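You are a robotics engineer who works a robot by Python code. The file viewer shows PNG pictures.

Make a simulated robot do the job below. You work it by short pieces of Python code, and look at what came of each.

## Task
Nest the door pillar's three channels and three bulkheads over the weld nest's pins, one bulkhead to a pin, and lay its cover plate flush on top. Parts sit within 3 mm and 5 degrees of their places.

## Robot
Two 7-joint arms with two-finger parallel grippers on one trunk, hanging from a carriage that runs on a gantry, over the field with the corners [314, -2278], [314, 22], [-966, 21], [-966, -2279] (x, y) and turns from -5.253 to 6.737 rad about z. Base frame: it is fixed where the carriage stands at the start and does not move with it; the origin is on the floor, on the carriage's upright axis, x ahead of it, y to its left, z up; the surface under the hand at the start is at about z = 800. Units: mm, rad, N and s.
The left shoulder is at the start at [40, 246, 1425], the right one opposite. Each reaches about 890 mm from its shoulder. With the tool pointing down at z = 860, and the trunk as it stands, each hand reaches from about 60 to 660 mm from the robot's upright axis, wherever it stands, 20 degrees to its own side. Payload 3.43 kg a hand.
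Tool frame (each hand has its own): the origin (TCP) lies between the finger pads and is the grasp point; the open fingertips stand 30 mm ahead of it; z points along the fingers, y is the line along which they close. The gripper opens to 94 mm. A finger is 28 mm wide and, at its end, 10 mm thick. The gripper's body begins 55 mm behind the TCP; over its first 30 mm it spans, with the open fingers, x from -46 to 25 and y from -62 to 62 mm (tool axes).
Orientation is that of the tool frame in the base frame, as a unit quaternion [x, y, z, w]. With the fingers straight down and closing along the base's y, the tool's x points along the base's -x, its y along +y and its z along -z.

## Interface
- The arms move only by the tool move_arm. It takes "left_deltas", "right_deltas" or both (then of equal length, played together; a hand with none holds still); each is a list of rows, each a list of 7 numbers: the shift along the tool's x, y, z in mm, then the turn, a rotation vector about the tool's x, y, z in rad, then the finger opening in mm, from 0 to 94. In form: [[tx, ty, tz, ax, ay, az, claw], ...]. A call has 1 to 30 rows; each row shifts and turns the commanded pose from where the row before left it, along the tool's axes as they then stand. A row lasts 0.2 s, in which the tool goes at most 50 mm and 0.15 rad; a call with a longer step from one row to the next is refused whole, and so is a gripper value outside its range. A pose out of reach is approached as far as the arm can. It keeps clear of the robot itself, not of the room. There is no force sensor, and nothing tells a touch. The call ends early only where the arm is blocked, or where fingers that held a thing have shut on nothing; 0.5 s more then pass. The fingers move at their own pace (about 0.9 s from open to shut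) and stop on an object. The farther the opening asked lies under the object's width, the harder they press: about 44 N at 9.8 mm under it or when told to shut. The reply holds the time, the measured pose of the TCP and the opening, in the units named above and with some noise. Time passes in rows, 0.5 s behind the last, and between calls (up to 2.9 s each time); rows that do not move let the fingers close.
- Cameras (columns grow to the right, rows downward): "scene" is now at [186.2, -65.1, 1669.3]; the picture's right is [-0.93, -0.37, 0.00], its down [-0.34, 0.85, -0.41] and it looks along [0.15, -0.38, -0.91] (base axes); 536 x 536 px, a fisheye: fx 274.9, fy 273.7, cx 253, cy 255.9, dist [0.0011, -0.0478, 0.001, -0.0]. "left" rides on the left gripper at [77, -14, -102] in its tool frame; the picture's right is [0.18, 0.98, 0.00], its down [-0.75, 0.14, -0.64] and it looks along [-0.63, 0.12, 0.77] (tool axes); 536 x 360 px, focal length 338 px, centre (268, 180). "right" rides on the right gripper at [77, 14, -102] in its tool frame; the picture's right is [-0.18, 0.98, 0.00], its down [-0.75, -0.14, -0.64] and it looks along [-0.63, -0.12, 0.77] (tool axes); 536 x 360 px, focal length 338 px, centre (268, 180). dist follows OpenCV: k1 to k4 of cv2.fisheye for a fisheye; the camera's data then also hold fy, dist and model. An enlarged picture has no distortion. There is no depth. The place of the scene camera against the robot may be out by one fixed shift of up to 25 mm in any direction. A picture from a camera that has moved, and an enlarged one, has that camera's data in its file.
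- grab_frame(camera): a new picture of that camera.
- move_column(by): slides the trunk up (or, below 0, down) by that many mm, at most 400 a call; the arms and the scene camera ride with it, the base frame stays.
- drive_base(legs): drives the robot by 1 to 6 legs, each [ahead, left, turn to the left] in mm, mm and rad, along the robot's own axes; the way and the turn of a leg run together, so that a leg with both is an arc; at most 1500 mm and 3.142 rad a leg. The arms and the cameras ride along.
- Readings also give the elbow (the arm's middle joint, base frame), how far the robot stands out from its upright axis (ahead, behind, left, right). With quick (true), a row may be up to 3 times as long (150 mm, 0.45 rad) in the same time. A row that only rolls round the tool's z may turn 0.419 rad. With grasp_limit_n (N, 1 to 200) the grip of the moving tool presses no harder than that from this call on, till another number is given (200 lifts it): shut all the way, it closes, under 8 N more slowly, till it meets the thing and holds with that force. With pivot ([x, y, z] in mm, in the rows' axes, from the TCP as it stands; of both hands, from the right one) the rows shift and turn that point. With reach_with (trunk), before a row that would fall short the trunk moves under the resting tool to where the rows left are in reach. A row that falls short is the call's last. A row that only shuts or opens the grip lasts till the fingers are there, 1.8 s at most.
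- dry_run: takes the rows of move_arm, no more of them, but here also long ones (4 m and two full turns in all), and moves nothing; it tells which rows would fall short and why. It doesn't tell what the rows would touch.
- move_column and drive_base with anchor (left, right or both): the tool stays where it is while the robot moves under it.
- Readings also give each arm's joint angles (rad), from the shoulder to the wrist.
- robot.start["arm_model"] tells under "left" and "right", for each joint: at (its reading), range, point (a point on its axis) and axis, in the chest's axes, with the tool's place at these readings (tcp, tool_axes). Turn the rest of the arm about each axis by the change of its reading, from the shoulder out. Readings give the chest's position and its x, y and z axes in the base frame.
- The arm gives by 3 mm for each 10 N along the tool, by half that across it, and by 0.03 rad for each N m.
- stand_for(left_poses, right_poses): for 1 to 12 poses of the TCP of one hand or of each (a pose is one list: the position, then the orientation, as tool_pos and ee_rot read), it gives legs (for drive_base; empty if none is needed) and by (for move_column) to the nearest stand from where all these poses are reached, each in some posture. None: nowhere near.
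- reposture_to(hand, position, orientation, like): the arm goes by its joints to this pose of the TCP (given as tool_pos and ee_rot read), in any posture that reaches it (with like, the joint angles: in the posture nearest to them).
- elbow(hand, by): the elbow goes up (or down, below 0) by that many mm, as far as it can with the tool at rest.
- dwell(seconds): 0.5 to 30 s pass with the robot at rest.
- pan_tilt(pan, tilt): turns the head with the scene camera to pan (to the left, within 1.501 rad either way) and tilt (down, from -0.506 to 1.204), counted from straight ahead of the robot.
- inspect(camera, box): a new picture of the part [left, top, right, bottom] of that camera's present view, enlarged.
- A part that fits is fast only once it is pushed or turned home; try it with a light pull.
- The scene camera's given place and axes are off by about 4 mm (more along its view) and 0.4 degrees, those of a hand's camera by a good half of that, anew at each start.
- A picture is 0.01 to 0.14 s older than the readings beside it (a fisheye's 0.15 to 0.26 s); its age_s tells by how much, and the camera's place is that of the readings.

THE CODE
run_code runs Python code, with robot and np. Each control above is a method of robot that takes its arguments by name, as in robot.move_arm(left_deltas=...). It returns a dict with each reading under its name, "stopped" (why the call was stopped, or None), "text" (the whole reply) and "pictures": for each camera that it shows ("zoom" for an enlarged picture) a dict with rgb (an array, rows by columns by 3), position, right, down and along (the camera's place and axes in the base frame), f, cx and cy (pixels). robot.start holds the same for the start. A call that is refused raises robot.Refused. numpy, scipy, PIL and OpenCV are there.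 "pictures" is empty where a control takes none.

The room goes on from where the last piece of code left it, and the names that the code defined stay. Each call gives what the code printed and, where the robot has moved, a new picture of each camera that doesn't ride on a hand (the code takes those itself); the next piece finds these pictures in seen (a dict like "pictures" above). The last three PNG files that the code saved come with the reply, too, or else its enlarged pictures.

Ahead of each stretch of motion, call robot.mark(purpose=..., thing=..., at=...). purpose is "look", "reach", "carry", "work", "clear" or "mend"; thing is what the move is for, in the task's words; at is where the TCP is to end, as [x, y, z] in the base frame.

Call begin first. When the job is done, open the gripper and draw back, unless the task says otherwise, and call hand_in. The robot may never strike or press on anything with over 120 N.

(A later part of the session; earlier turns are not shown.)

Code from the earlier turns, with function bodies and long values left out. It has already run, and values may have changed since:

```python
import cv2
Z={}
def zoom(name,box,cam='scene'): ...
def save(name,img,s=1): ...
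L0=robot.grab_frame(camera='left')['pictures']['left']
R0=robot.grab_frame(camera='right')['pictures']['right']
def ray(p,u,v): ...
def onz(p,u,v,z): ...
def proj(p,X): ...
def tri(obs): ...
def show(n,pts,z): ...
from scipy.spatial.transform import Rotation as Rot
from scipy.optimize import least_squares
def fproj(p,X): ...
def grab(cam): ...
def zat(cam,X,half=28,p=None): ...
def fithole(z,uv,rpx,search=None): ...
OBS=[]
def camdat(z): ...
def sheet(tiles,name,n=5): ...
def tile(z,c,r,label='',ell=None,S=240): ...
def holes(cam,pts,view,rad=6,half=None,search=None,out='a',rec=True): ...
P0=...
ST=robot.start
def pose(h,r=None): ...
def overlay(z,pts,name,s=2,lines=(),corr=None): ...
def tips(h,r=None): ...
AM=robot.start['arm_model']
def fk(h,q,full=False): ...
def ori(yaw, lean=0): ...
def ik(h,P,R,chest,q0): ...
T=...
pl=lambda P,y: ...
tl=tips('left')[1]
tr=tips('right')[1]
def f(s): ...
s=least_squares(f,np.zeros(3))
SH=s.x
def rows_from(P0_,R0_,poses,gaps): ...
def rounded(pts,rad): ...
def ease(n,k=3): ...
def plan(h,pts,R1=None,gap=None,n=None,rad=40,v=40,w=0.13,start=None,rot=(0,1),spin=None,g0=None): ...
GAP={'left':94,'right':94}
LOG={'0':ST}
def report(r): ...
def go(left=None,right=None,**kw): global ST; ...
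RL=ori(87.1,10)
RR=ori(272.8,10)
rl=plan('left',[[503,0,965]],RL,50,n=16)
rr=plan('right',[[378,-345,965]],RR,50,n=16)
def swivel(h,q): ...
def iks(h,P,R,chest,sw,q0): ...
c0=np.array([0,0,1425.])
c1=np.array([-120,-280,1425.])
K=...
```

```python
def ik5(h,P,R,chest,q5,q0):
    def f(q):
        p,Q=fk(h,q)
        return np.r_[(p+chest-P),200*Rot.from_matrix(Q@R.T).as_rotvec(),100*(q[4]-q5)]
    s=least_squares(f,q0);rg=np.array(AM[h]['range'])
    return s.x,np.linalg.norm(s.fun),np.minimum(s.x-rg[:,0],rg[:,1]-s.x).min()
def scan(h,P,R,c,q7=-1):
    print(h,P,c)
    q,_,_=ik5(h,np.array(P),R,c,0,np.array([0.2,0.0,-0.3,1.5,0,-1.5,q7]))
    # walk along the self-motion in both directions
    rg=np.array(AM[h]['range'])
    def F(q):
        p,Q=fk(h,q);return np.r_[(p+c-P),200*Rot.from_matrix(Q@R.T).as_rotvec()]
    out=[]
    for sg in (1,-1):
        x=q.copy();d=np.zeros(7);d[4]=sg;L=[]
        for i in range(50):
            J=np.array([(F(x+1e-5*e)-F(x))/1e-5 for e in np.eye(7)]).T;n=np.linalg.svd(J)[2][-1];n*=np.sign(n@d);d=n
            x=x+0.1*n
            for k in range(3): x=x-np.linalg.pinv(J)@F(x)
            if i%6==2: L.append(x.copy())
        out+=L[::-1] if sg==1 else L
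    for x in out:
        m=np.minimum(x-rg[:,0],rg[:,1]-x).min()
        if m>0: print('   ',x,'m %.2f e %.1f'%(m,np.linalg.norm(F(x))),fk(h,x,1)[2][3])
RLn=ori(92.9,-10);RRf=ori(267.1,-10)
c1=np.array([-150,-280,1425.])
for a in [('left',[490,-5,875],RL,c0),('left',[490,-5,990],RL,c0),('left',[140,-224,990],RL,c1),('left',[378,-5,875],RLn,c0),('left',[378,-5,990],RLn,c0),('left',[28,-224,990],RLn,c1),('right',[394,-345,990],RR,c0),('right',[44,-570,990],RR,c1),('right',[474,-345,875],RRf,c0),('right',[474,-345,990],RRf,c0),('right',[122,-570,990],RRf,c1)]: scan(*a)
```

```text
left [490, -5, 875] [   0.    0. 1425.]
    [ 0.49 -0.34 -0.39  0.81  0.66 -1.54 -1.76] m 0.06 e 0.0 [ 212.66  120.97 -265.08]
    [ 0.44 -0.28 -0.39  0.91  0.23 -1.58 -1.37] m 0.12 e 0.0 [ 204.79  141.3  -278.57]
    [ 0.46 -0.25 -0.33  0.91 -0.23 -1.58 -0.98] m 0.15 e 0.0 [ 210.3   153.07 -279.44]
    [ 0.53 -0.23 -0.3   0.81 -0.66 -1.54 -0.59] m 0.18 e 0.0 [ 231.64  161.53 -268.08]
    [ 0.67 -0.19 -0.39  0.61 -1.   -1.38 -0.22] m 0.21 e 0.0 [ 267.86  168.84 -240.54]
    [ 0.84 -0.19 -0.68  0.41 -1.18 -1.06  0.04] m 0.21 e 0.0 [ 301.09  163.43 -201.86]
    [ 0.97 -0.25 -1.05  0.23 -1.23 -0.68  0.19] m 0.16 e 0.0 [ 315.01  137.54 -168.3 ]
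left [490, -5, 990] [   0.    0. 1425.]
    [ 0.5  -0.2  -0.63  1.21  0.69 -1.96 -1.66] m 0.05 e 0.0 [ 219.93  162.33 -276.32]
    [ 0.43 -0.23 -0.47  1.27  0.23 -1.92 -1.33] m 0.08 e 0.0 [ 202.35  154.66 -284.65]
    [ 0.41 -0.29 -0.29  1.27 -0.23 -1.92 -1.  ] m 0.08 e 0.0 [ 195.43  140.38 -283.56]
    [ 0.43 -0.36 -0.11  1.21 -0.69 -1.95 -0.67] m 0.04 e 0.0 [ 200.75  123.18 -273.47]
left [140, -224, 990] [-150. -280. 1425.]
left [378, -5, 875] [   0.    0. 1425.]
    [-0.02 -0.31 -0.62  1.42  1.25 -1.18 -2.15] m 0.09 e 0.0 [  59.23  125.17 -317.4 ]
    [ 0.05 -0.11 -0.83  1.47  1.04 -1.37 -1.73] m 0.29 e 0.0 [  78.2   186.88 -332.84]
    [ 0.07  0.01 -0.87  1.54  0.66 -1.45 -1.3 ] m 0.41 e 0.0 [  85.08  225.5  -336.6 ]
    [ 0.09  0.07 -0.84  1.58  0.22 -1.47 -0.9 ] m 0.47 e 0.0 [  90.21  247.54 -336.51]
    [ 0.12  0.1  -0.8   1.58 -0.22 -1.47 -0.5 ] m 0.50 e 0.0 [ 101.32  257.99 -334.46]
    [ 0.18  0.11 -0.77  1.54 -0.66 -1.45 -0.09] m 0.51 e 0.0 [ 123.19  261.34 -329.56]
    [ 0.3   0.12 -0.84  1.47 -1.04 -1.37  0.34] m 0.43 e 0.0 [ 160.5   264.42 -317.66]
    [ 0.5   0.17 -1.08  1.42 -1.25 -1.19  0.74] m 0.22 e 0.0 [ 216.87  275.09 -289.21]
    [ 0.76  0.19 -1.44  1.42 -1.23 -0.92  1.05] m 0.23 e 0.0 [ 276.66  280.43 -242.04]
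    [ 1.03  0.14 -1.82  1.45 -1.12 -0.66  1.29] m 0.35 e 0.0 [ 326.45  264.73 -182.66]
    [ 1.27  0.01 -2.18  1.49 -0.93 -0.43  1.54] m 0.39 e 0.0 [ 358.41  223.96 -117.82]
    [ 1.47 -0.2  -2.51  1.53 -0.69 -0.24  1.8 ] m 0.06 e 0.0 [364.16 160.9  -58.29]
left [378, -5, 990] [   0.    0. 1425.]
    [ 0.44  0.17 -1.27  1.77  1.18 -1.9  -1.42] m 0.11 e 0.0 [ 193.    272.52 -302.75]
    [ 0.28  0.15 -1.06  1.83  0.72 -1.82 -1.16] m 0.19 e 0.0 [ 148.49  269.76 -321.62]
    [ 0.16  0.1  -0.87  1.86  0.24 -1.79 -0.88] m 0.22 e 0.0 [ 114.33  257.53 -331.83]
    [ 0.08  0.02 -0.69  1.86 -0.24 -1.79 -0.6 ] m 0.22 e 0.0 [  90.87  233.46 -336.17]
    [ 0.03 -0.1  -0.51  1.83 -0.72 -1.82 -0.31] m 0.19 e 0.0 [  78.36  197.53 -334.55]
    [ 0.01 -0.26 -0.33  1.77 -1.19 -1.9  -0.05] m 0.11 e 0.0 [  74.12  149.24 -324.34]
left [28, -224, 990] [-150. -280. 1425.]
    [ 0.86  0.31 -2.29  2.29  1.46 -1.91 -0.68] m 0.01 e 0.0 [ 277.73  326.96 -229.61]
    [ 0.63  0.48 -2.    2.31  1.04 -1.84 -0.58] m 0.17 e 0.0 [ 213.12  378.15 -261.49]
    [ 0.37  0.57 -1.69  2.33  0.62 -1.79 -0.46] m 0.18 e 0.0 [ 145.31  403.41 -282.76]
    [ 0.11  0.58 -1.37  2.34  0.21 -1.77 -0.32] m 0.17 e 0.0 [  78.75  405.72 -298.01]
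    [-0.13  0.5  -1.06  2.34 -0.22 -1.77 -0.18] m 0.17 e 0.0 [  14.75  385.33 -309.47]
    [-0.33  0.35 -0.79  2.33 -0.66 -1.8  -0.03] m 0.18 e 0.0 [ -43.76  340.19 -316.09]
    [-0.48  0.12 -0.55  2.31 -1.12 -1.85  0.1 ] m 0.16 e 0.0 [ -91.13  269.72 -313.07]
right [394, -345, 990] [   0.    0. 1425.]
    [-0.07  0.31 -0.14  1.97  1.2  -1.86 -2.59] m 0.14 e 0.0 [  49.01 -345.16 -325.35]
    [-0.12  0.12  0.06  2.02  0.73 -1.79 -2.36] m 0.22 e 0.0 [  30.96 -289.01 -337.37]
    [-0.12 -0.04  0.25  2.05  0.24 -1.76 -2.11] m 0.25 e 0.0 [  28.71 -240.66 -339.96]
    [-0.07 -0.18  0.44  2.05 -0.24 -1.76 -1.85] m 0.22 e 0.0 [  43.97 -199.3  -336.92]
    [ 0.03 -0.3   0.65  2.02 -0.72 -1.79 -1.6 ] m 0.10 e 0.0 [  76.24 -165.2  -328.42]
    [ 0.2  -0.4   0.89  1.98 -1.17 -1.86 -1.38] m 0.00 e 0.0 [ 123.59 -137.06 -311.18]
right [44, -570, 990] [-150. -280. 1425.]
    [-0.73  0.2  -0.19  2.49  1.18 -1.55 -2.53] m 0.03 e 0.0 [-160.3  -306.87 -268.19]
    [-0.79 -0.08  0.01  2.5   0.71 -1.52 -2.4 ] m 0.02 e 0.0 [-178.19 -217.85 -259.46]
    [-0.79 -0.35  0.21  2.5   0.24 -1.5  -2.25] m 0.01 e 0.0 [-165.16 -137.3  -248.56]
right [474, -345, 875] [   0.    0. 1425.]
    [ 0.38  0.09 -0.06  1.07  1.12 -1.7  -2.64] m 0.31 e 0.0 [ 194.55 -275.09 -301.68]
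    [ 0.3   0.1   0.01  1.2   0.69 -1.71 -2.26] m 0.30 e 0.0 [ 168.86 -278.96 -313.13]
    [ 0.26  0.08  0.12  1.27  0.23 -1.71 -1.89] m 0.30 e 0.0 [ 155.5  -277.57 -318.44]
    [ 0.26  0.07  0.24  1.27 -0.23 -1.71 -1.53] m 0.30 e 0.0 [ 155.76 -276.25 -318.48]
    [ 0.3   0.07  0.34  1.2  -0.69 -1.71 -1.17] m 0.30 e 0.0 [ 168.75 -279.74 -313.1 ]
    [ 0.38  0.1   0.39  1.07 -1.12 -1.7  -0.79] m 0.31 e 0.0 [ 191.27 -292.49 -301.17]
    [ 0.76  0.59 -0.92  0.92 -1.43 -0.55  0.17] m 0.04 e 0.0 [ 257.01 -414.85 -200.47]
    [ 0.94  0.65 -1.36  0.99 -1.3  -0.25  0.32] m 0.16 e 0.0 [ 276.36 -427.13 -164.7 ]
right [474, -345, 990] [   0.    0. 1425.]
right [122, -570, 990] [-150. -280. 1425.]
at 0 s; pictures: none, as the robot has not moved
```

```python
def jac(h,q):
    p,Q=fk(h,q);J=[]
    for e in np.eye(7):
        p2,Q2=fk(h,q+1e-5*e);J.append(np.r_[p2-p,200*Rot.from_matrix(Q2@Q.T).as_rotvec()]/1e-5)
    return np.array(J).T
def track(h,q,P,R,c,n=10,avoid=0.03):
    rg=np.array(AM[h]['range']);mid=rg.mean(1);w=(rg[:,1]-rg[:,0])/2
    p0,Q0=fk(h,q);rv=Rot.from_matrix(R@Q0.T).as_rotvec();mm=9;q=np.array(q,float)
    for t in np.linspace(0,1,n+1)[1:]:
        Pt=p0+(np.array(P)-c-p0)*t;Rt=Rot.from_rotvec(rv*t).as_matrix()@Q0
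        for k in range(3):
            J=jac(h,q);p,Q=fk(h,q);e=np.r_[Pt-p,200*Rot.from_matrix(Rt@Q.T).as_rotvec()]
            Ji=J.T@np.linalg.inv(J@J.T+25*np.eye(6));q=q+Ji@e-(np.eye(7)-Ji@J)@(avoid*((q-mid)/w)**5)
        mm=min(mm,np.minimum(q-rg[:,0],rg[:,1]-q).min())
    return q,mm,np.linalg.norm(fk(h,q)[0]+c-P)
SEQ={'left':[([503,-5,965],RL),([490,-5,875],RL),([490,-5,980],RL),([140,-224,980],RL),([140,-224,905],RL),([140,-150,1000],ori(110)),([120,-58,850],ori(127)),([120,-58,980],ori(127)),([83,-345,980],ori(90)),([83,-345,905],ori(90)),([280,-180,950],ori(90)),([280,-180,855],ori(90)),([83,-400,980],ori(90)),([83,-400,930],ori(90))],
'right':[([378,-345,965],RR),([394,-345,875],RR),([394,-345,980],RR),([44,-570,980],RR),([44,-570,905],RR),([283,-745,950],ori(270)),([283,-745,855],ori(270)),([83,-410,960],ori(270)),([83,-410,885],ori(270)),([300,-600,960],ori(360)),([422,-717,855],ori(90)),([300,-500,960],ori(360)),([83,-283,960],ori(270)),([83,-283,885],ori(270)),([83,-790,850],ori(250)),([83,-221,980],ori(270)),([83,-221,905],ori(270)),([83,-1005,850],ori(225)),([83,-570,980],ori(270))]}
for c in ([-110,-280,1425],[-140,-310,1425]):
    print(c);c=np.array(c,float)
    for h in SEQ:
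        q=np.array([0.8,0.9,-1.4,1.5,-0.9,-0.4,0.4])
        for P,R in SEQ[h]:
            q,m,e=track(h,q,P,R,c);print(h,P,q,'m %.2f e %.1f'%(m,e),fk(h,q,1)[2][3])
```

```text
[-110, -280, 1425]
left [503, -5, 965] [ 1.36  0.16 -2.2   0.48 -1.23  0.56  0.38] m 0.11 e 25.3 [366.8  276.36 -89.73]
left [490, -5, 875] [ 1.15  0.02 -2.92  0.24 -0.44  1.04  1.06] m -0.35 e 0.0 [ 337.37  245.89 -165.3 ]
left [490, -5, 980] [ 1.49  0.19 -2.43  0.7  -1.02  0.67  0.61] m -0.27 e 0.0 [373.25 290.8  -52.08]
left [140, -224, 980] [ 1.36  0.27 -2.01  2.03 -1.19 -0.22  1.67] m 0.28 e 0.0 [364.   310.85 -81.25]
left [140, -224, 905] [ 1.21  0.25 -2.07  1.84 -1.09 -0.31  1.51] m 0.29 e 0.0 [ 348.57  304.19 -131.07]
left [140, -150, 1000] [ 1.37  0.52 -2.01  2.28 -1.26 -0.48  2.08] m 0.20 e 0.0 [339.47 388.95 -75.48]
left [120, -58, 850] [ 1.    0.81 -2.08  1.97 -0.78 -0.69  1.62] m 0.24 e 0.0 [ 245.3   472.7  -149.37]
left [120, -58, 980] [ 1.16  0.93 -1.9   2.34 -1.24 -0.63  2.  ] m 0.17 e 0.0 [244.39 499.49 -99.14]
left [83, -345, 980] [ 1.22 -0.15 -1.94  1.89 -1.38 -0.42  2.07] m 0.06 e 0.0 [ 347.32  167.67 -123.08]
left [83, -345, 905] [ 1.11 -0.15 -2.07  1.71 -1.21 -0.51  1.88] m 0.11 e 0.0 [ 330.55  168.77 -159.21]
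left [280, -180, 950] [ 1.37  0.4  -2.    1.75 -1.1  -0.27  1.33] m 0.27 e 0.0 [354.4  350.71 -77.4 ]
left [280, -180, 855] [ 1.16  0.34 -2.01  1.49 -0.96 -0.34  1.13] m 0.38 e 0.0 [ 336.58  331.39 -143.34]
left [83, -400, 980] [ 1.15 -0.27 -1.87  1.7  -1.44 -0.42  2.  ] m 0.03 e 0.0 [ 327.53  126.87 -137.29]
left [83, -400, 930] [ 1.12 -0.28 -2.    1.59 -1.29 -0.44  1.91] m 0.05 e 0.0 [ 319.47  123.9  -150.67]
right [378, -345, 965] [ 1.04  0.34 -1.42  1.44 -1.35 -0.63  0.92] m 0.12 e 0.0 [ 326.88 -328.62 -163.19]
right [394, -345, 875] [ 0.97  0.26 -1.54  1.16 -1.05 -0.59  0.68] m 0.15 e 0.0 [ 317.73 -301.97 -188.36]
right [394, -345, 980] [ 1.11  0.32 -1.46  1.41 -1.34 -0.57  0.93] m 0.13 e 0.0 [ 337.83 -324.81 -144.37]
right [44, -570, 980] [ 0.65  1.47 -1.78  2.52 -0.48 -0.98  0.38] m -0.01 e 0.0 [  73.44 -580.16  -55.47]
right [44, -570, 905] [ 0.47  1.33 -1.78  2.29 -0.16 -0.94  0.13] m 0.02 e 0.0 [  84.73 -567.66 -101.92]
right [283, -745, 950] [ 0.92  1.24 -1.41  1.62 -1.12 -0.22  0.31] m 0.24 e 0.0 [ 154.82 -555.98  -81.08]
right [283, -745, 855] [ 0.8   1.08 -1.47  1.36 -0.92 -0.21  0.19] m 0.37 e 0.0 [ 176.88 -529.89 -128.49]
right [83, -410, 960] [ 0.84  0.58 -1.66  2.26 -1.6  -0.78  1.72] m -0.13 e 0.0 [ 261.37 -406.02 -202.92]
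right [83, -410, 885] [ 0.83  0.6  -1.84  2.05 -1.2  -0.85  1.37] m -0.08 e 0.0 [ 253.44 -411.55 -206.95]
right [300, -600, 960] [ 1.3   0.98 -1.85  1.78 -1.1  -0.25 -0.8 ] m 0.30 e 0.0 [ 243.59 -510.47  -66.61]
right [422, -717, 855] [ 1.22  0.6  -2.18  0.81 -0.76  0.28 -2.72] m 0.28 e 0.0 [ 309.8  -417.67 -116.32]
right [300, -500, 960] [ 1.17  0.77 -1.68  1.78 -1.25 -0.36 -0.6 ] m 0.22 e 0.0 [ 283.48 -458.57 -106.49]
right [83, -283, 960] [ 1.04  0.11 -1.85  2.01 -1.52 -0.62  1.96] m -0.05 e 0.0 [ 328.05 -252.99 -180.84]
right [83, -283, 885] [ 1.    0.1  -2.02  1.82 -1.22 -0.67  1.74] m -0.01 e 0.0 [ 319.51 -251.7  -193.82]
right [83, -790, 850] [ 1.03  1.44 -2.2   1.76 -0.42 -0.24  0.53] m 0.31 e 0.0 [  88.63 -579.09  -50.42]
right [83, -221, 980] [ 1.12 -0.09 -1.85  1.9  -1.5  -0.5   2.04] m -0.03 e 0.0 [ 337.02 -184.66 -153.99]
right [83, -221, 905] [ 1.08 -0.11 -2.03  1.72 -1.25 -0.54  1.86] m 0.00 e 0.0 [ 327.12 -181.3  -170.51]
right [83, -1005, 850] [ 0.98  1.36 -2.29  1.06 -0.28  0.37  0.83] m 0.21 e 0.0 [ 107.34 -572.14  -70.37]
right [83, -570, 980] [ 1.14  1.25 -1.98  2.42 -1.06 -0.68  1.01] m 0.10 e 0.0 [ 157.   -558.56  -66.85]
[-140, -310, 1425]
left [503, -5, 965] [ 1.3   0.05 -2.96  0.24 -0.5   1.18  0.98] m -0.40 e 0.9 [ 357.67  257.81 -121.26]
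left [490, -5, 875] [ 0.96  0.08 -3.12 -0.17  0.02  1.3   1.45] m -0.64 e 31.4 [ 297.74  271.85 -220.61]
left [490, -5, 980] [ 1.    0.05 -3.11 -0.34 -0.28  1.52  1.19] m -0.55 e 0.0 [ 308.88  261.79 -207.88]
left [140, -224, 980] [ 0.37  0.17 -4.37 -1.57 -1.48  2.14  1.22] m -1.80 e 0.2 [ 149.47  332.4  -310.38]
left [140, -224, 905] [ 0.21 -0.02 -4.12 -1.29 -1.71  1.88  0.75] m -1.78 e 0.2 [  93.66  266.04 -335.38]
left [140, -150, 1000] [ 0.32  0.38 -4.36 -1.8  -1.61  2.    1.51] m -1.84 e 0.3 [ 124.63  400.44 -291.2 ]
left [120, -58, 850] [ 0.14  0.17 -3.72 -1.11 -2.66  2.06  0.07] m -1.80 e 0.1 [  59.62  321.47 -331.21]
left [120, -58, 980] [ 0.14 -0.23 -3.04 -1.72 -2.4   1.21 -0.28] m -1.75 e 0.3 [  56.57  165.61 -330.13]
left [83, -345, 980] [ 0.05 -0.48 -4.08 -1.34 -2.22  1.27  0.32] m -1.76 e 0.1 [  35.54  112.17 -312.68]
left [83, -345, 905] [ 0.26 -0.33 -4.42 -0.97 -2.5   1.83  0.34] m -1.85 e 0.1 [ 115.33  164.57 -321.58]
left [280, -180, 950] [ 0.52 -0.19 -3.65 -0.95 -2.2   1.7  -0.11] m -1.77 e 0.1 [ 183.6   197.88 -304.63]
left [280, -180, 855] [ 0.69 -0.21 -4.03 -0.15 -2.61  2.46 -0.37] m -1.47 e 0.1 [ 239.22  197.76 -271.51]
left [83, -400, 980] [ 0.12 -0.56 -4.2  -1.13 -2.19  1.38  0.51] m -1.64 e 0.2 [  60.43   90.71 -301.93]
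left [83, -400, 930] [-0.23 -0.71 -3.79 -1.21 -1.45  0.87  0.81] m -1.65 e 0.1 [ -46.75   40.48 -256.72]
right [378, -345, 965] [ 1.07  0.22 -1.41  1.25 -1.31 -0.61  0.85] m 0.15 e 0.0 [ 338.28 -288.97 -157.87]
right [394, -345, 875] [ 1.    0.12 -1.52  0.93 -1.03 -0.54  0.59] m 0.18 e 0.0 [ 326.07 -254.33 -183.9 ]
right [394, -345, 980] [ 1.12  0.2  -1.42  1.21 -1.32 -0.56  0.84] m 0.14 e 0.0 [ 345.95 -283.61 -143.94]
right [44, -570, 980] [ 0.75  1.26 -1.7   2.49 -0.93 -0.99  0.85] m 0.03 e 0.0 [ 128.73 -558.84 -100.53]
right [44, -570, 905] [ 0.57  1.21 -1.73  2.27 -0.45 -0.99  0.39] m 0.05 e 0.0 [ 116.06 -551.74 -128.78]
right [283, -745, 950] [ 0.98  1.13 -1.43  1.56 -1.16 -0.24  0.36] m 0.27 e 0.0 [ 184.83 -539.82  -92.38]
right [283, -745, 855] [ 0.86  0.98 -1.5   1.3  -0.96 -0.22  0.23] m 0.33 e 0.0 [ 203.33 -510.95 -137.67]
right [83, -410, 960] [ 0.91  0.49 -1.67  2.16 -1.57 -0.71  1.7 ] m -0.10 e 0.0 [ 285.83 -377.39 -195.15]
right [83, -410, 885] [ 0.9   0.48 -1.85  1.96 -1.21 -0.77  1.42] m -0.05 e 0.0 [ 281.28 -377.44 -200.7 ]
right [300, -600, 960] [ 1.36  0.85 -1.93  1.7  -1.08 -0.2  -0.75] m 0.28 e 0.0 [ 278.71 -480.73  -61.14]
right [422, -717, 855] [ 1.23  0.46 -2.29  0.67 -0.72  0.4  -2.63] m 0.27 e 0.0 [ 329.11 -374.91 -124.8 ]
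right [300, -500, 960] [ 1.21  0.65 -1.69  1.66 -1.25 -0.32 -0.59] m 0.22 e 0.0 [ 308.8  -425.57 -106.27]
right [83, -283, 960] [ 1.05  0.06 -1.8   1.88 -1.5  -0.57  1.87] m -0.03 e 0.0 [ 331.67 -234.96 -174.72]
right [83, -283, 885] [ 1.02  0.04 -1.97  1.7  -1.22 -0.6   1.67] m 0.01 e 0.0 [ 322.6  -230.46 -188.72]
right [83, -790, 850] [ 1.04  1.37 -2.14  1.77 -0.49 -0.28  0.61] m 0.29 e 0.0 [ 110.15 -573.38  -61.31]
right [83, -221, 980] [ 1.14 -0.14 -1.82  1.75 -1.47 -0.45  1.92] m -0.00 e 0.0 [ 337.91 -168.72 -144.82]
right [83, -221, 905] [ 1.08 -0.16 -1.99  1.58 -1.24 -0.48  1.77] m 0.03 e 0.0 [ 325.5  -163.84 -165.62]
right [83, -1005, 850] [ 1.    1.35 -2.21  1.14 -0.39  0.29  0.81] m 0.26 e 0.0 [ 112.03 -571.67  -67.86]
right [83, -570, 980] [ 1.16  1.09 -1.92  2.37 -1.16 -0.63  1.17] m 0.15 e 0.0 [ 203.27 -533.13  -82.1 ]
at 0 s; pictures: none, as the robot has not moved
```

```python
rl=plan('left',[[362,-5,965]],RLn,50,n=16);rr=plan('right',[[489,-347,965]],RRf,50,n=16)
dn=[[0,0,30,0,0,0,50]]*3+[[0,0,-40,0,0,0,50]]*3
r=robot.dry_run(left_deltas=rl+dn,right_deltas=rr+dn);print(r)
```

```text
{'stopped': None, 'text': "left hand would fall short: row 2, 3, 4, 5, 6, 7, 8, 9, 10, 11, 12, 13, 14, 15, 16, 22 (row 2: the arm would meet the robot's body; short by 4.0 mm and 0.017 rad; another posture of the arm reaches the last pose; with reach_with the robot looks for a place from which the rows are in reach)\nright hand would fall short: row 12, 13, 14, 15, 16, 17, 18, 19 (row 12: joint 1, 2 at its end (1 is at the shoulder); short by 19.0 mm and 0.122 rad; another posture of the arm reaches the last pose; with reach_with the robot looks for a place from which the rows are in reach)", 'left hand would fall short': "row 2, 3, 4, 5, 6, 7, 8, 9, 10, 11, 12, 13, 14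, 15, 16, 22 (row 2: the arm would meet the robot's body; short by 4.0 mm and 0.017 rad; another posture of the arm reaches the last pose; with reach_with the robot looks for a place from which the rows are in reach)", 'right hand would fall short': 'row 12, 13, 14, 15, 16, 17, 18, 19 (row 12: joint 1, 2 at its end (1 is at the shoulder); short by 19.0 mm and 0.122 rad; another posture of the arm reaches the last pose; with reach_with the robot looks for a place from which the rows are in reach)', 'pictures': {}}
at 0 s; pictures: scene
```

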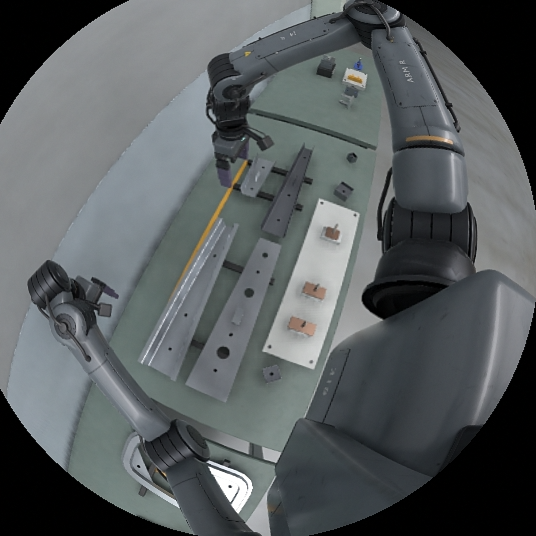

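```python
robot.mark(purpose='reach',thing='outer channel',at=[378,-5,875])
ST=robot.drive_base(legs=[[0,-160,0]]);report(ST);print(ST['text']);LOG['1']=ST
p=grab('scene');print({k:v for k,v in p.items() if k!='rgb'})
_=holes('scene',P0,'S1')
```

```text
left [ 541.3 -179.7 1107.4] yaw 179.89 z-axis [    2.    -0. -1000.] gap 93.6 q [0.586, -0.274, -0.424, 1.372, 0.051, -2.011, 0.456] elb [242.1, -16.4, 1178.6]
right [ 400.5 -643.6 1145.2] yaw 179.77 z-axis [   -0.    -2. -1000.] gap 94.3 q [-0.534, 2.147, 0.059, 1.915, -0.901, 0.29, 2.194] elb [158.9, -687.5, 1569.9]
t 1.7 stopped None chest [0.5, -158.6, 1425.6] [0.2, -158.7, -0.002]
time: 1.7
left_tool_pos: [541.3, -179.7, 1107.4]
left_ee_rot: [0.001, 1.0, 0.0, 0.001]
left_finger_gap: 93.6
left_joint angles: [0.586, -0.274, -0.424, 1.372, 0.051, -2.011, 0.456]
left_elbow: [242.1, -16.4, 1178.6]
right_tool_pos: [400.5, -643.6, 1145.2]
right_ee_rot: [0.002, 1.0, -0.001, 0.0]
right_finger_gap: 94.3
right_joint angles: [-0.534, 2.147, 0.059, 1.915, -0.901, 0.29, 2.194]
right_elbow: [158.9, -687.5, 1569.9]
trunk travel left (down, up): [-578.0, 203.0]
robot x, y, heading: [0.2, -158.7, -0.002]
stands out: [593.0, 94.0, 317.0, 610.0]
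chest position: [0.5, -158.6, 1425.6]
chest axes: [[1.0, -0.0017, 0.0], [0.0017, 1.0, -0.0001], [0.0, 0.0001, 1.0]]
head pan, tilt: [-1.189, 1.152]
{'position': array([ 186. , -224.3, 1669.3]), 'right': array([-0.93, -0.37,  0.  ]), 'down': array([-0.34,  0.85, -0.41]), 'along': array([ 0.15, -0.38, -0.91]), 'f': 274.9, 'cx': 253.0, 'cy': 255.9, 'fy': 273.7, 'dist': array([ 0.  , -0.05,  0.  , -0.  ]), 'model': 'fisheye', 'age_s': 0.157}
scene s1 [ 437.   -800.11  820.  ] dia 8.8 10.7 sd 0.06 fr 1.00
scene s2 [ 437.21 -677.04  820.  ] dia 9.9 11.6 sd 0.10 fr 1.00
scene m1 [ 293.6  -927.87  820.  ] dia 9.1 11.7 sd 0.12 fr 1.00
scene m2 [ 294.18 -702.09  820.  ] dia 10.0 11.5 sd 0.11 fr 1.00
scene m3 [ 294.47 -579.21  820.  ] dia 9.7 10.7 sd 0.08 fr 1.00
scene h1 [ 447.77 -365.36  820.  ] dia 10.8 11.9 sd 0.08 fr 1.00
scene h2 [ 448.2  -141.46  820.  ] dia 11.1 13.0 sd 0.08 fr 1.00
scene h3 [447.94 -19.58 820.  ] dia 10.2 12.8 sd 0.06 fr 1.00
scene c1 [ 289.82 -364.75  820.  ] dia 11.4 11.7 sd 0.10 fr 1.00
scene c2 [ 290.43 -141.    820.  ] dia 11.4 13.0 sd 0.07 fr 1.00
scene c3 [290.46 -19.18 820.  ] dia 10.5 12.8 sd 0.06 fr 1.00
scene bm [129.92 -74.4  820.  ] dia 11.4 13.6 sd 0.06 fr 1.00
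scene bl [  94.45 -814.99  820.  ] dia 9.5 11.7 sd 0.13 fr 1.00
at 2 s; pictures: scene, a.png
```

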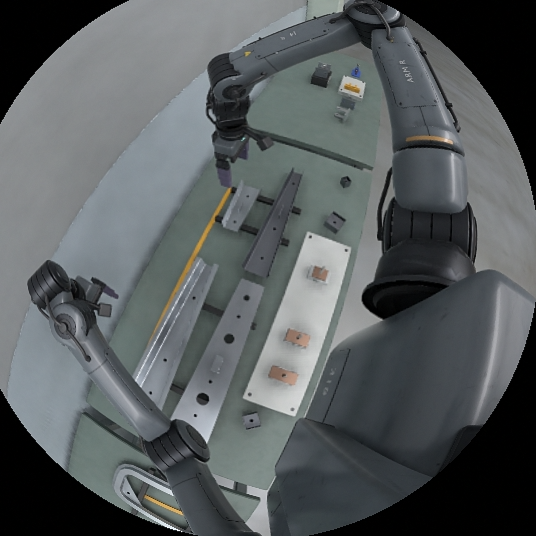

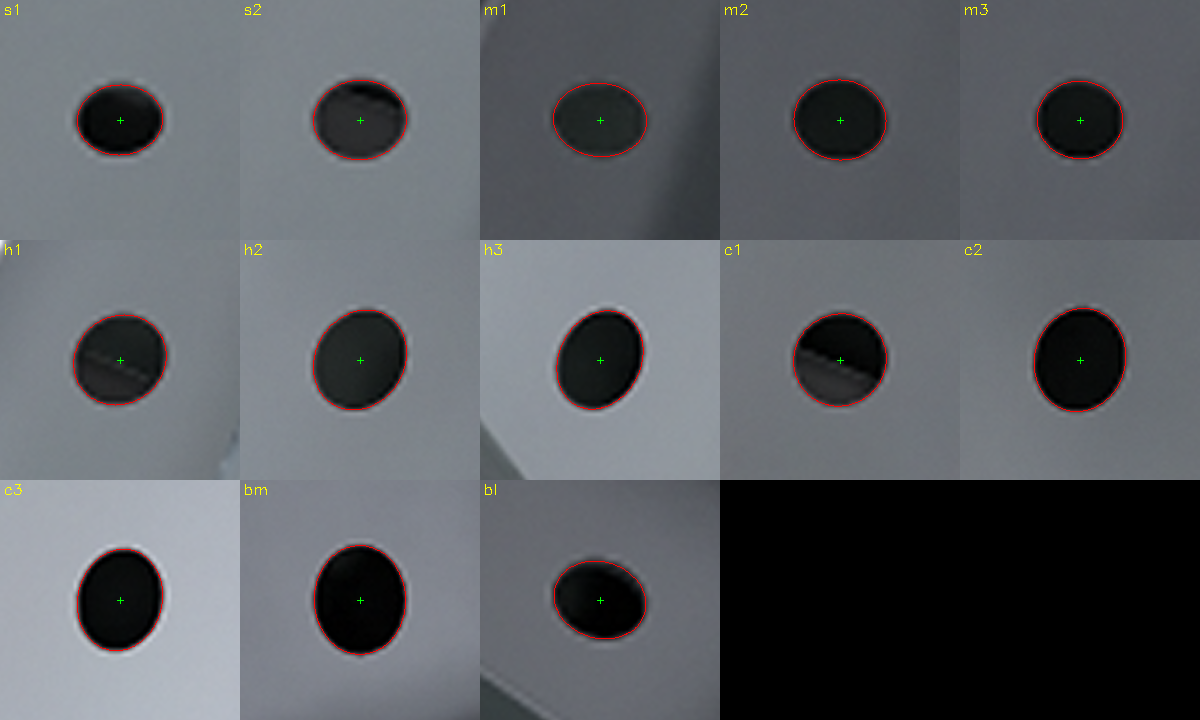

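```python
np.set_printoptions(precision=4)
L1=grab('left');R1=grab('right');S1=grab('scene');S0=robot.start['pictures']['scene']
def camR(p): 
    M=np.stack([p['right'],p['down'],p['along']],1);U,_,V=np.linalg.svd(M);return U@V
for a,b,nm in ((L0,L1,'L'),(R0,R1,'R'),(S0,S1,'S')):
    print(nm,b['position']-a['position'],Rot.from_matrix(camR(b)@camR(a).T).as_rotvec())
for h,a,r in (('left',L0,LOG['0']),('left',L1,ST),('right',R0,LOG['0']),('right',R1,ST)):
    P,R=pose(h,r);print(h,R.T@(a['position']-P),(R.T@camR(a)).T.ravel())
np.set_printoptions(precision=2)
_=holes('right',dict(s1=[421,-777,820],s2=[421,-656,820]),'R1',search=4,out='c')
def pinshots(view,cam='scene',pts=None,out='b',r=None,S=400):
    p=grab(cam);tl=[];info={}
    for k,X in pts.items():
        X=np.array(X,float);z=zat(cam,X,28 if cam=='scene' else 35,p);c=proj(z,X);rr=r or z['f']*20/((X-z['position'])@z['along'])
        kk=S/(2*rr);M=np.array([[kk,0,S/2-0.5-kk*(c[0]-0.5)],[0,kk,S/2-0.5-kk*(c[1]-0.5)]])
        t=cv2.warpAffine(z['rgb'],M,(S,S),flags=cv2.INTER_CUBIC);cv2.putText(t,k,(3,14),0,0.5,(255,255,0),1)
        info[k]=(z,c,kk,len(tl),S,view,cam);tl.append(t)
    sheet(tl,out,3);return info
def click(info,k,u,v,rec=True):
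    z,c,kk,i,S,view,cam=info[k];uv=c+(np.array([u-(i%3)*S,v-(i//3)*S])-S/2)/kk
    if rec: OBS.append(dict(view=view,cam=cam,name=k,p=camdat(z),uv=uv))
    return camdat(z),uv[0],uv[1]
PI=pinshots('S1',pts=dict(p1=[93,-597,895],p2=[94,-369,895],p3=[95,-245,895]))
```

```text
L [   0.  -160.9    0.6] [ 0.0011  0.0009 -0.0014]
R [  -0.9 -159.9    1. ] [ 0.0016 -0.0023  0.0004]
S [  -0.2 -159.2    0. ] [-0.0001 -0.     -0.0017]
left [  77.1956  -13.3    -102.2546] [ 0.1843  0.9829  0.0012 -0.7537  0.1422 -0.6416 -0.6308  0.1173  0.767 ]
left [  76.0665  -14.7524 -102.1524] [ 0.1849  0.9828 -0.     -0.7542  0.1419 -0.6411 -0.63    0.1186  0.7675]
right [  77.3292   14.4423 -101.5292] [-0.1825  0.9832 -0.0013 -0.7543 -0.1409 -0.6413 -0.6307 -0.1161  0.7673]
right [  77.0594   14.5881 -101.9297] [-0.1801  0.9836 -0.0033 -0.7531 -0.1401 -0.6428 -0.6327 -0.1133  0.766 ]
right s1 [ 421.7  -775.29  820.  ] dia 9.6 11.8 sd 0.09 fr 1.00
right s2 [ 421.87 -654.6   820.  ] dia 11.3 12.3 sd 0.07 fr 1.00
at 2 s; pictures: c.png, b.png
```

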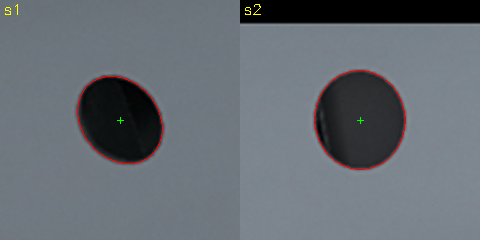

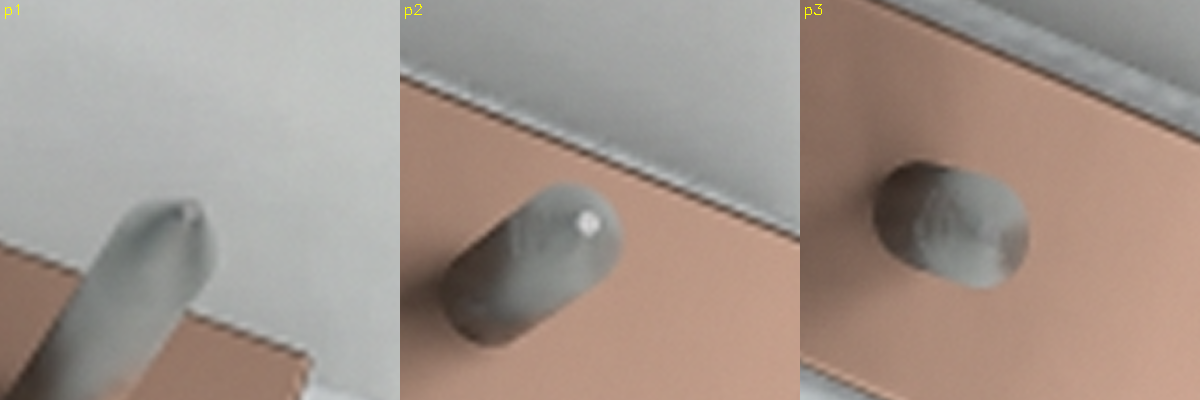

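```python
click(PI,'p1',189,211);click(PI,'p2',589,222);click(PI,'p3',988,236)
for n in 's1 s2 m1 m2 m3 h1 h2 h3 c1 c2 c3 bm bl p1 p2 p3'.split():
    X,res=tri([(o['p'],*o['uv']) for o in OBS if o['name']==n and o['cam']=='scene']);print(n,X,X+SH,res)
for n in ('s1','s2'): print(n,tri([(o['p'],*o['uv']) for o in OBS if o['name']==n and o['cam']=='right']))
c=np.array([0,-159,1425.]);c2=np.array([-180,-370,1425.])
SEQ={'left':[([362,-5,965],RLn,c),([378,-5,875],RLn,c),([378,-5,980],RLn,c),([28,-224,980],RLn,c2),([28,-224,905],RLn,c2)],
'right':[([489,-347,965],RRf,c),([474,-347,875],RRf,c),([474,-347,980],RRf,c),([122,-570,980],RRf,c2),([122,-570,905],RRf,c2)]}
LIKE={}
for h in SEQ:
  for q in ([0.9,0.6,-1.6,1.7,-0.9,-0.6,1.0],[1.3,0.6,-2.0,1.5,-1.0,-0.1,0.8],[0.1,0.3,-0.5,1.6,0,-1.6,-1.0]):
    q=np.array(q)
    for i,(P,R,cc) in enumerate(SEQ[h]):
        q,m,e=track(h,q,P,R,cc);print(h,P,q,'m %.2f e %.1f'%(m,e),fk(h,q,1)[2][3])
    print()
```

```text
s1 [ 431.36 -787.32  838.85] [ 423.31 -773.7   824.38] [0.07 0.07]
s2 [ 432.09 -667.97  836.99] [ 424.04 -654.35  822.52] [0.08 0.08]
m1 [ 290.86 -911.05  840.28] [ 282.81 -897.43  825.82] [0.17 0.17]
m2 [ 291.85 -692.58  836.88] [ 283.8  -678.96  822.41] [0.18 0.18]
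m3 [ 292.22 -572.47  836.1 ] [ 284.17 -558.85  821.63] [0.19 0.19]
h1 [ 443.41 -363.06  833.79] [ 435.36 -349.45  819.32] [0.11 0.11]
h2 [ 444.68 -142.51  830.66] [ 436.62 -128.89  816.19] [0.22 0.22]
h3 [445.   -21.86 829.45] [436.95  -8.24 814.98] [0.03 0.03]
c1 [ 287.96 -362.5   833.58] [ 279.91 -348.88  819.11] [0.2 0.2]
c2 [ 288.88 -142.03  830.48] [ 280.83 -128.41  816.01] [0.26 0.26]
c3 [289.18 -21.42 829.25] [281.13  -7.8  814.78] [0.14 0.14]
bm [130.14 -75.54 826.49] [122.09 -61.92 812.02] [0.21 0.21]
bl [  95.8  -804.72  834.8 ] [  87.75 -791.1   820.33] [0.24 0.24]
p1 [  97.42 -579.41  928.56] [  89.37 -565.79  914.09] [0.3 0.3]
p2 [  97.59 -361.38  923.54] [  89.54 -347.77  909.07] [0.18 0.18]
p3 [  97.91 -240.93  922.68] [  89.86 -227.31  908.21] [0.4 0.4]
s1 (array([ 420.12, -774.23,  822.83]), array([0.9, 0.9]))
s2 (array([ 420.33, -654.38,  823.13]), array([0.8, 0.8]))
left [362, -5, 965] [ 1.05  0.68 -1.63  2.   -1.32 -0.69  1.3 ] m 0.14 e 0.0 [ 285.81  433.53 -142.28]
left [378, -5, 875] [ 0.94  0.62 -1.71  1.73 -1.   -0.72  0.99] m 0.18 e 0.0 [ 274.99  418.8  -175.36]
left [378, -5, 980] [ 1.11  0.67 -1.64  1.99 -1.33 -0.64  1.31] m 0.13 e 0.0 [ 295.28  431.56 -127.42]
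left [28, -224, 980] [ 1.13  0.5  -1.99  2.37 -1.51 -0.88  2.01] m -0.04 e 0.0 [ 315.41  383.92 -144.71]
left [28, -224, 905] [ 1.02  0.57 -2.07  2.15 -1.1  -0.99  1.56] m 0.00 e 0.0 [ 288.07  404.87 -170.43]

left [362, -5, 965] [ 1.28  0.63 -1.92  2.02 -1.15 -0.6   1.38] m 0.31 e 0.0 [315.84 421.99 -93.65]
left [378, -5, 875] [ 1.1   0.58 -1.92  1.74 -0.92 -0.64  1.09] m 0.34 e 0.0 [ 301.34  407.6  -146.33]
left [378, -5, 980] [ 1.24  0.65 -1.8   2.   -1.24 -0.59  1.35] m 0.22 e 0.0 [ 310.18  426.96 -100.44]
left [28, -224, 980] [ 1.18  0.48 -2.05  2.37 -1.45 -0.87  2.02] m 0.01 e 0.0 [ 325.21  376.66 -131.89]
left [28, -224, 905] [ 1.05  0.55 -2.11  2.16 -1.09 -0.98  1.58] m 0.05 e 0.0 [ 294.7   399.85 -165.16]

left [362, -5, 965] [-0.21  0.16 -0.35  2.08 -0.   -1.67 -1.13] m 0.34 e 0.0 [  -0.92  288.71 -335.08]
left [378, -5, 875] [-0.18  0.15 -0.36  1.8  -0.   -1.43 -1.13] m 0.36 e 0.0 [   9.07  285.66 -336.52]
left [378, -5, 980] [-0.16  0.13 -0.33  2.07 -0.01 -1.72 -1.16] m 0.29 e 0.0 [  15.24  279.63 -337.68]
left [28, -224, 980] [-0.44  0.59 -0.66  2.41 -0.03 -1.6  -0.64] m 0.10 e 0.0 [ -62.36  417.55 -275.54]
left [28, -224, 905] [-0.37  0.63 -0.76  2.2  -0.03 -1.4  -0.55] m 0.12 e 0.0 [ -42.26  428.56 -275.21]

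right [489, -347, 965] [ 1.22  0.47 -1.62  1.26 -1.4  -0.1   0.83] m 0.07 e 0.0 [ 335.79 -373.27 -109.94]
right [474, -347, 875] [ 1.12  0.39 -1.75  1.08 -1.2  -0.09  0.74] m 0.09 e 0.0 [ 329.58 -348.21 -146.5 ]
right [474, -347, 980] [ 1.3   0.52 -1.72  1.39 -1.35 -0.04  0.93] m 0.11 e 0.0 [ 337.13 -386.82  -87.53]
right [122, -570, 980] [ 1.26  0.78 -1.83  2.06 -1.29 -0.25  1.3 ] m 0.12 e 0.0 [ 286.23 -463.61  -88.48]
right [122, -570, 905] [ 1.14  0.72 -1.9   1.86 -1.13 -0.32  1.15] m 0.20 e 0.0 [ 284.46 -447.1  -124.89]

right [489, -347, 965] [ 1.37  0.45 -1.9   1.31 -1.23  0.07  0.92] m 0.23 e 0.0 [ 349.34 -367.99  -72.1 ]
right [474, -347, 875] [ 1.21  0.37 -1.94  1.12 -1.1   0.03  0.84] m 0.25 e 0.0 [ 340.92 -343.14 -125.59]
right [474, -347, 980] [ 1.38  0.5  -1.86  1.42 -1.27  0.04  0.97] m 0.20 e 0.0 [ 343.74 -383.5   -67.92]
right [122, -570, 980] [ 1.32  0.77 -1.92  2.06 -1.23 -0.23  1.31] m 0.20 e 0.0 [ 293.48 -460.24  -75.21]
right [122, -570, 905] [ 1.17  0.71 -1.95  1.87 -1.1  -0.31  1.17] m 0.25 e 0.0 [ 290.14 -444.47 -117.66]

right [489, -347, 965] [ 0.28 -0.07 -0.06  1.49 -0.07 -1.95 -1.37] m 0.06 e 0.0 [ 163.48 -221.12 -316.  ]
right [474, -347, 875] [ 0.23 -0.05 -0.08  1.31 -0.06 -1.72 -1.37] m 0.08 e 0.0 [ 148.7  -226.38 -321.75]
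right [474, -347, 980] [ 0.24 -0.06 -0.08  1.58 -0.04 -2.   -1.39] m 0.00 e 0.0 [ 151.42 -222.74 -320.57]
right [122, -570, 980] [-0.26  0.   -0.13  2.13  0.   -2.04 -1.4 ] m -0.05 e 0.0 [ -16.73 -243.72 -335.42]
right [122, -570, 905] [-0.28  0.02 -0.14  1.94  0.04 -1.83 -1.42] m -0.02 e 0.0 [ -24.59 -247.98 -334.  ]
at 2 s; pictures: none, as the robot has not moved
```

```python
LK={'left':[1.28,0.63,-1.92,2.02,-1.15,-0.6,1.38],'right':[1.37,0.45,-1.9,1.31,-1.23,0.07,0.92]}
Q=lambda R:[float(x) for x in Rot.from_matrix(R).as_quat()]
robot.mark(purpose='reach',thing='outer channel',at=[378,-5,875])
ST=robot.reposture_to(hand='left',position=[362,-5,970],orientation=Q(RLn),like=LK['left']);report(ST)
robot.mark(purpose='reach',thing='outer channel',at=[473,-347,875])
ST=robot.reposture_to(hand='right',position=[489,-347,970],orientation=Q(RRf),like=LK['right']);report(ST);LOG['2']=ST
L2=grab('left');R2=grab('right');save('a',L2['rgb'],2);save('b',R2['rgb'],2)
```

```text
left [361.6  -5.8 968.5] yaw 92.61 z-axis [ 176.    8. -984.] gap 93.6 q [1.281, 0.639, -1.901, 2.033, -1.175, -0.604, 1.384] elb [316.9, 262.7, 1331.3]
right [ 400.5 -644.  1145.2] yaw 179.77 z-axis [   -0.    -2. -1000.] gap 94.3 q [-0.531, 2.147, 0.059, 1.916, -0.902, 0.291, 2.194] elb [160.4, -689.5, 1570.2]
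t 4.8 stopped None chest [-0.5, -159.1, 1424.7] [0.2, -159.2, -0.002]
left [361.7  -5.9 968.6] yaw 92.61 z-axis [ 176.    8. -984.] gap 93.6 q [1.279, 0.637, -1.901, 2.032, -1.176, -0.606, 1.386] elb [316.9, 262.7, 1331.3]
right [ 489.2 -348.8  970.7] yaw 267.04 z-axis [-172.   16. -985.] gap 94.3 q [1.417, 0.45, -1.958, 1.339, -1.196, 0.112, 0.953] elb [350.9, -527.1, 1362.9]
t 9.5 stopped None chest [-0.5, -159.1, 1424.9] [0.2, -159.2, -0.002]
at 10 s; pictures: scene, a.png, b.png
```

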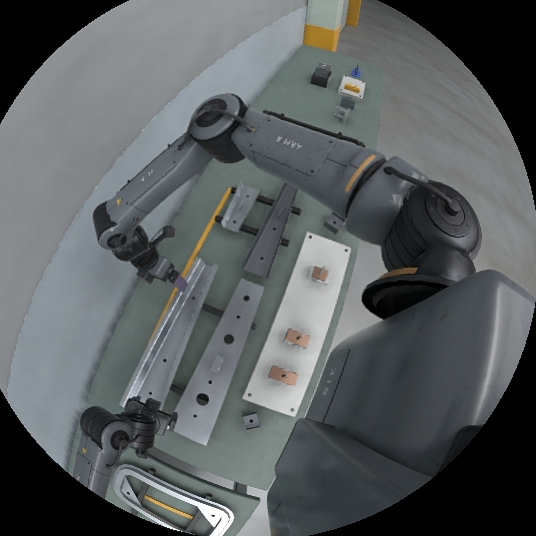

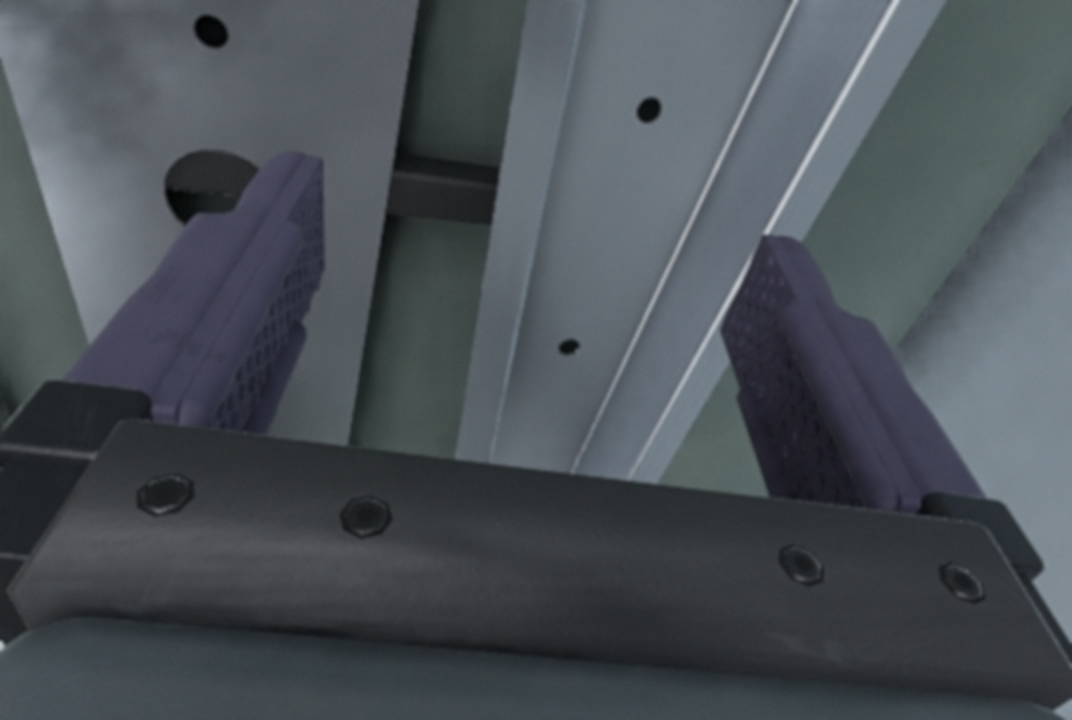

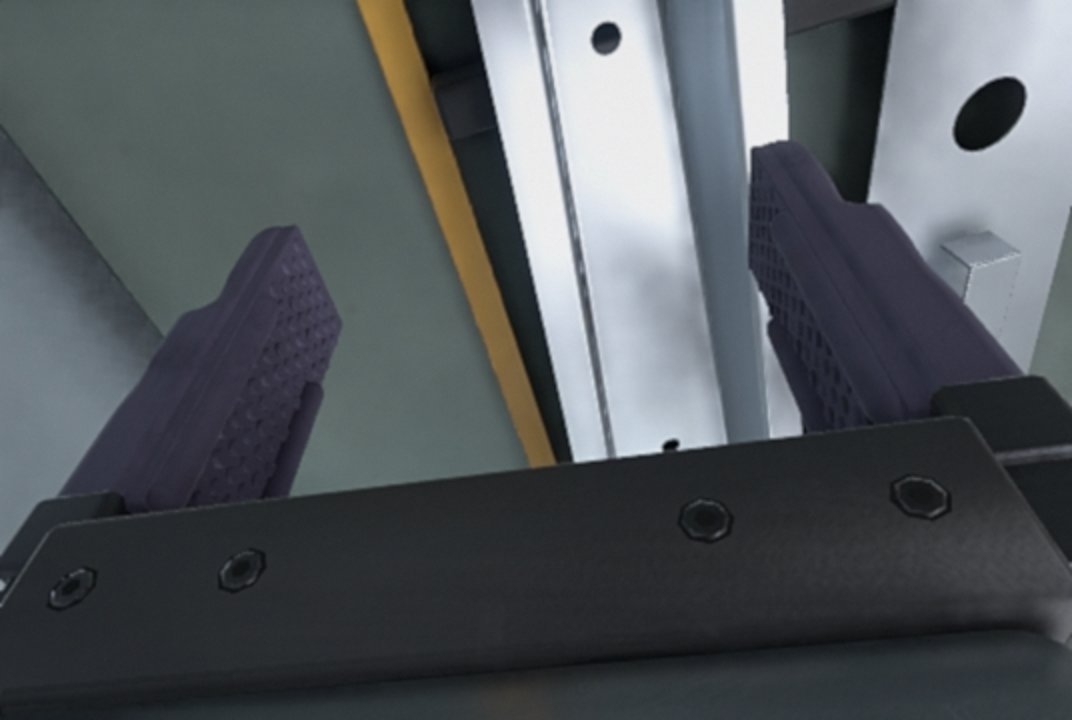

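```python
_=holes('left',dict(h3=[435,-8,820],h2=[435,-128,820],c3=[280,-8,820]),'L2',search=3,out='a')
_=holes('right',dict(h1=[435,-349,820]),'R2',search=3,out='b')
VIEW={'R0':('right',LOG['0']),'R1':('right',LOG['1']),'L2':('left',LOG['2']),'R2':('right',LOG['2']),'L0':('left',LOG['0'])}
tl_=tips('left');tr_=tips('right')
TL=pinshots('L2','left',{f'Lt{i}':t for i,t in enumerate(tl_)},out='a',r=120)
TR=pinshots('R2','right',{f'Rt{i}':t for i,t in enumerate(tr_)},out='b',r=120)
z=zat('scene',pose('right')[0],30);Z['tr2']=z
def sc(z): z=dict(z);z['position']=z['position']+SH;return z
overlay(z,tr_,'c',corr=sc)
```

```text
left h3 [437.71  -8.82 820.  ] dia 9.3 11.1 sd 0.10 fr 1.00
left h2 [ 437.9  -129.23  820.  ] dia 8.2 11.1 sd 0.09 fr 0.94
left c3 [282.22  -8.96 820.  ] dia 9.8 12.6 sd 0.18 fr 0.69
right h1 [ 435.09 -351.98  820.  ] dia 10.9 12.7 sd 0.08 fr 1.00
at 10 s; pictures: a.png, b.png, c.png
```

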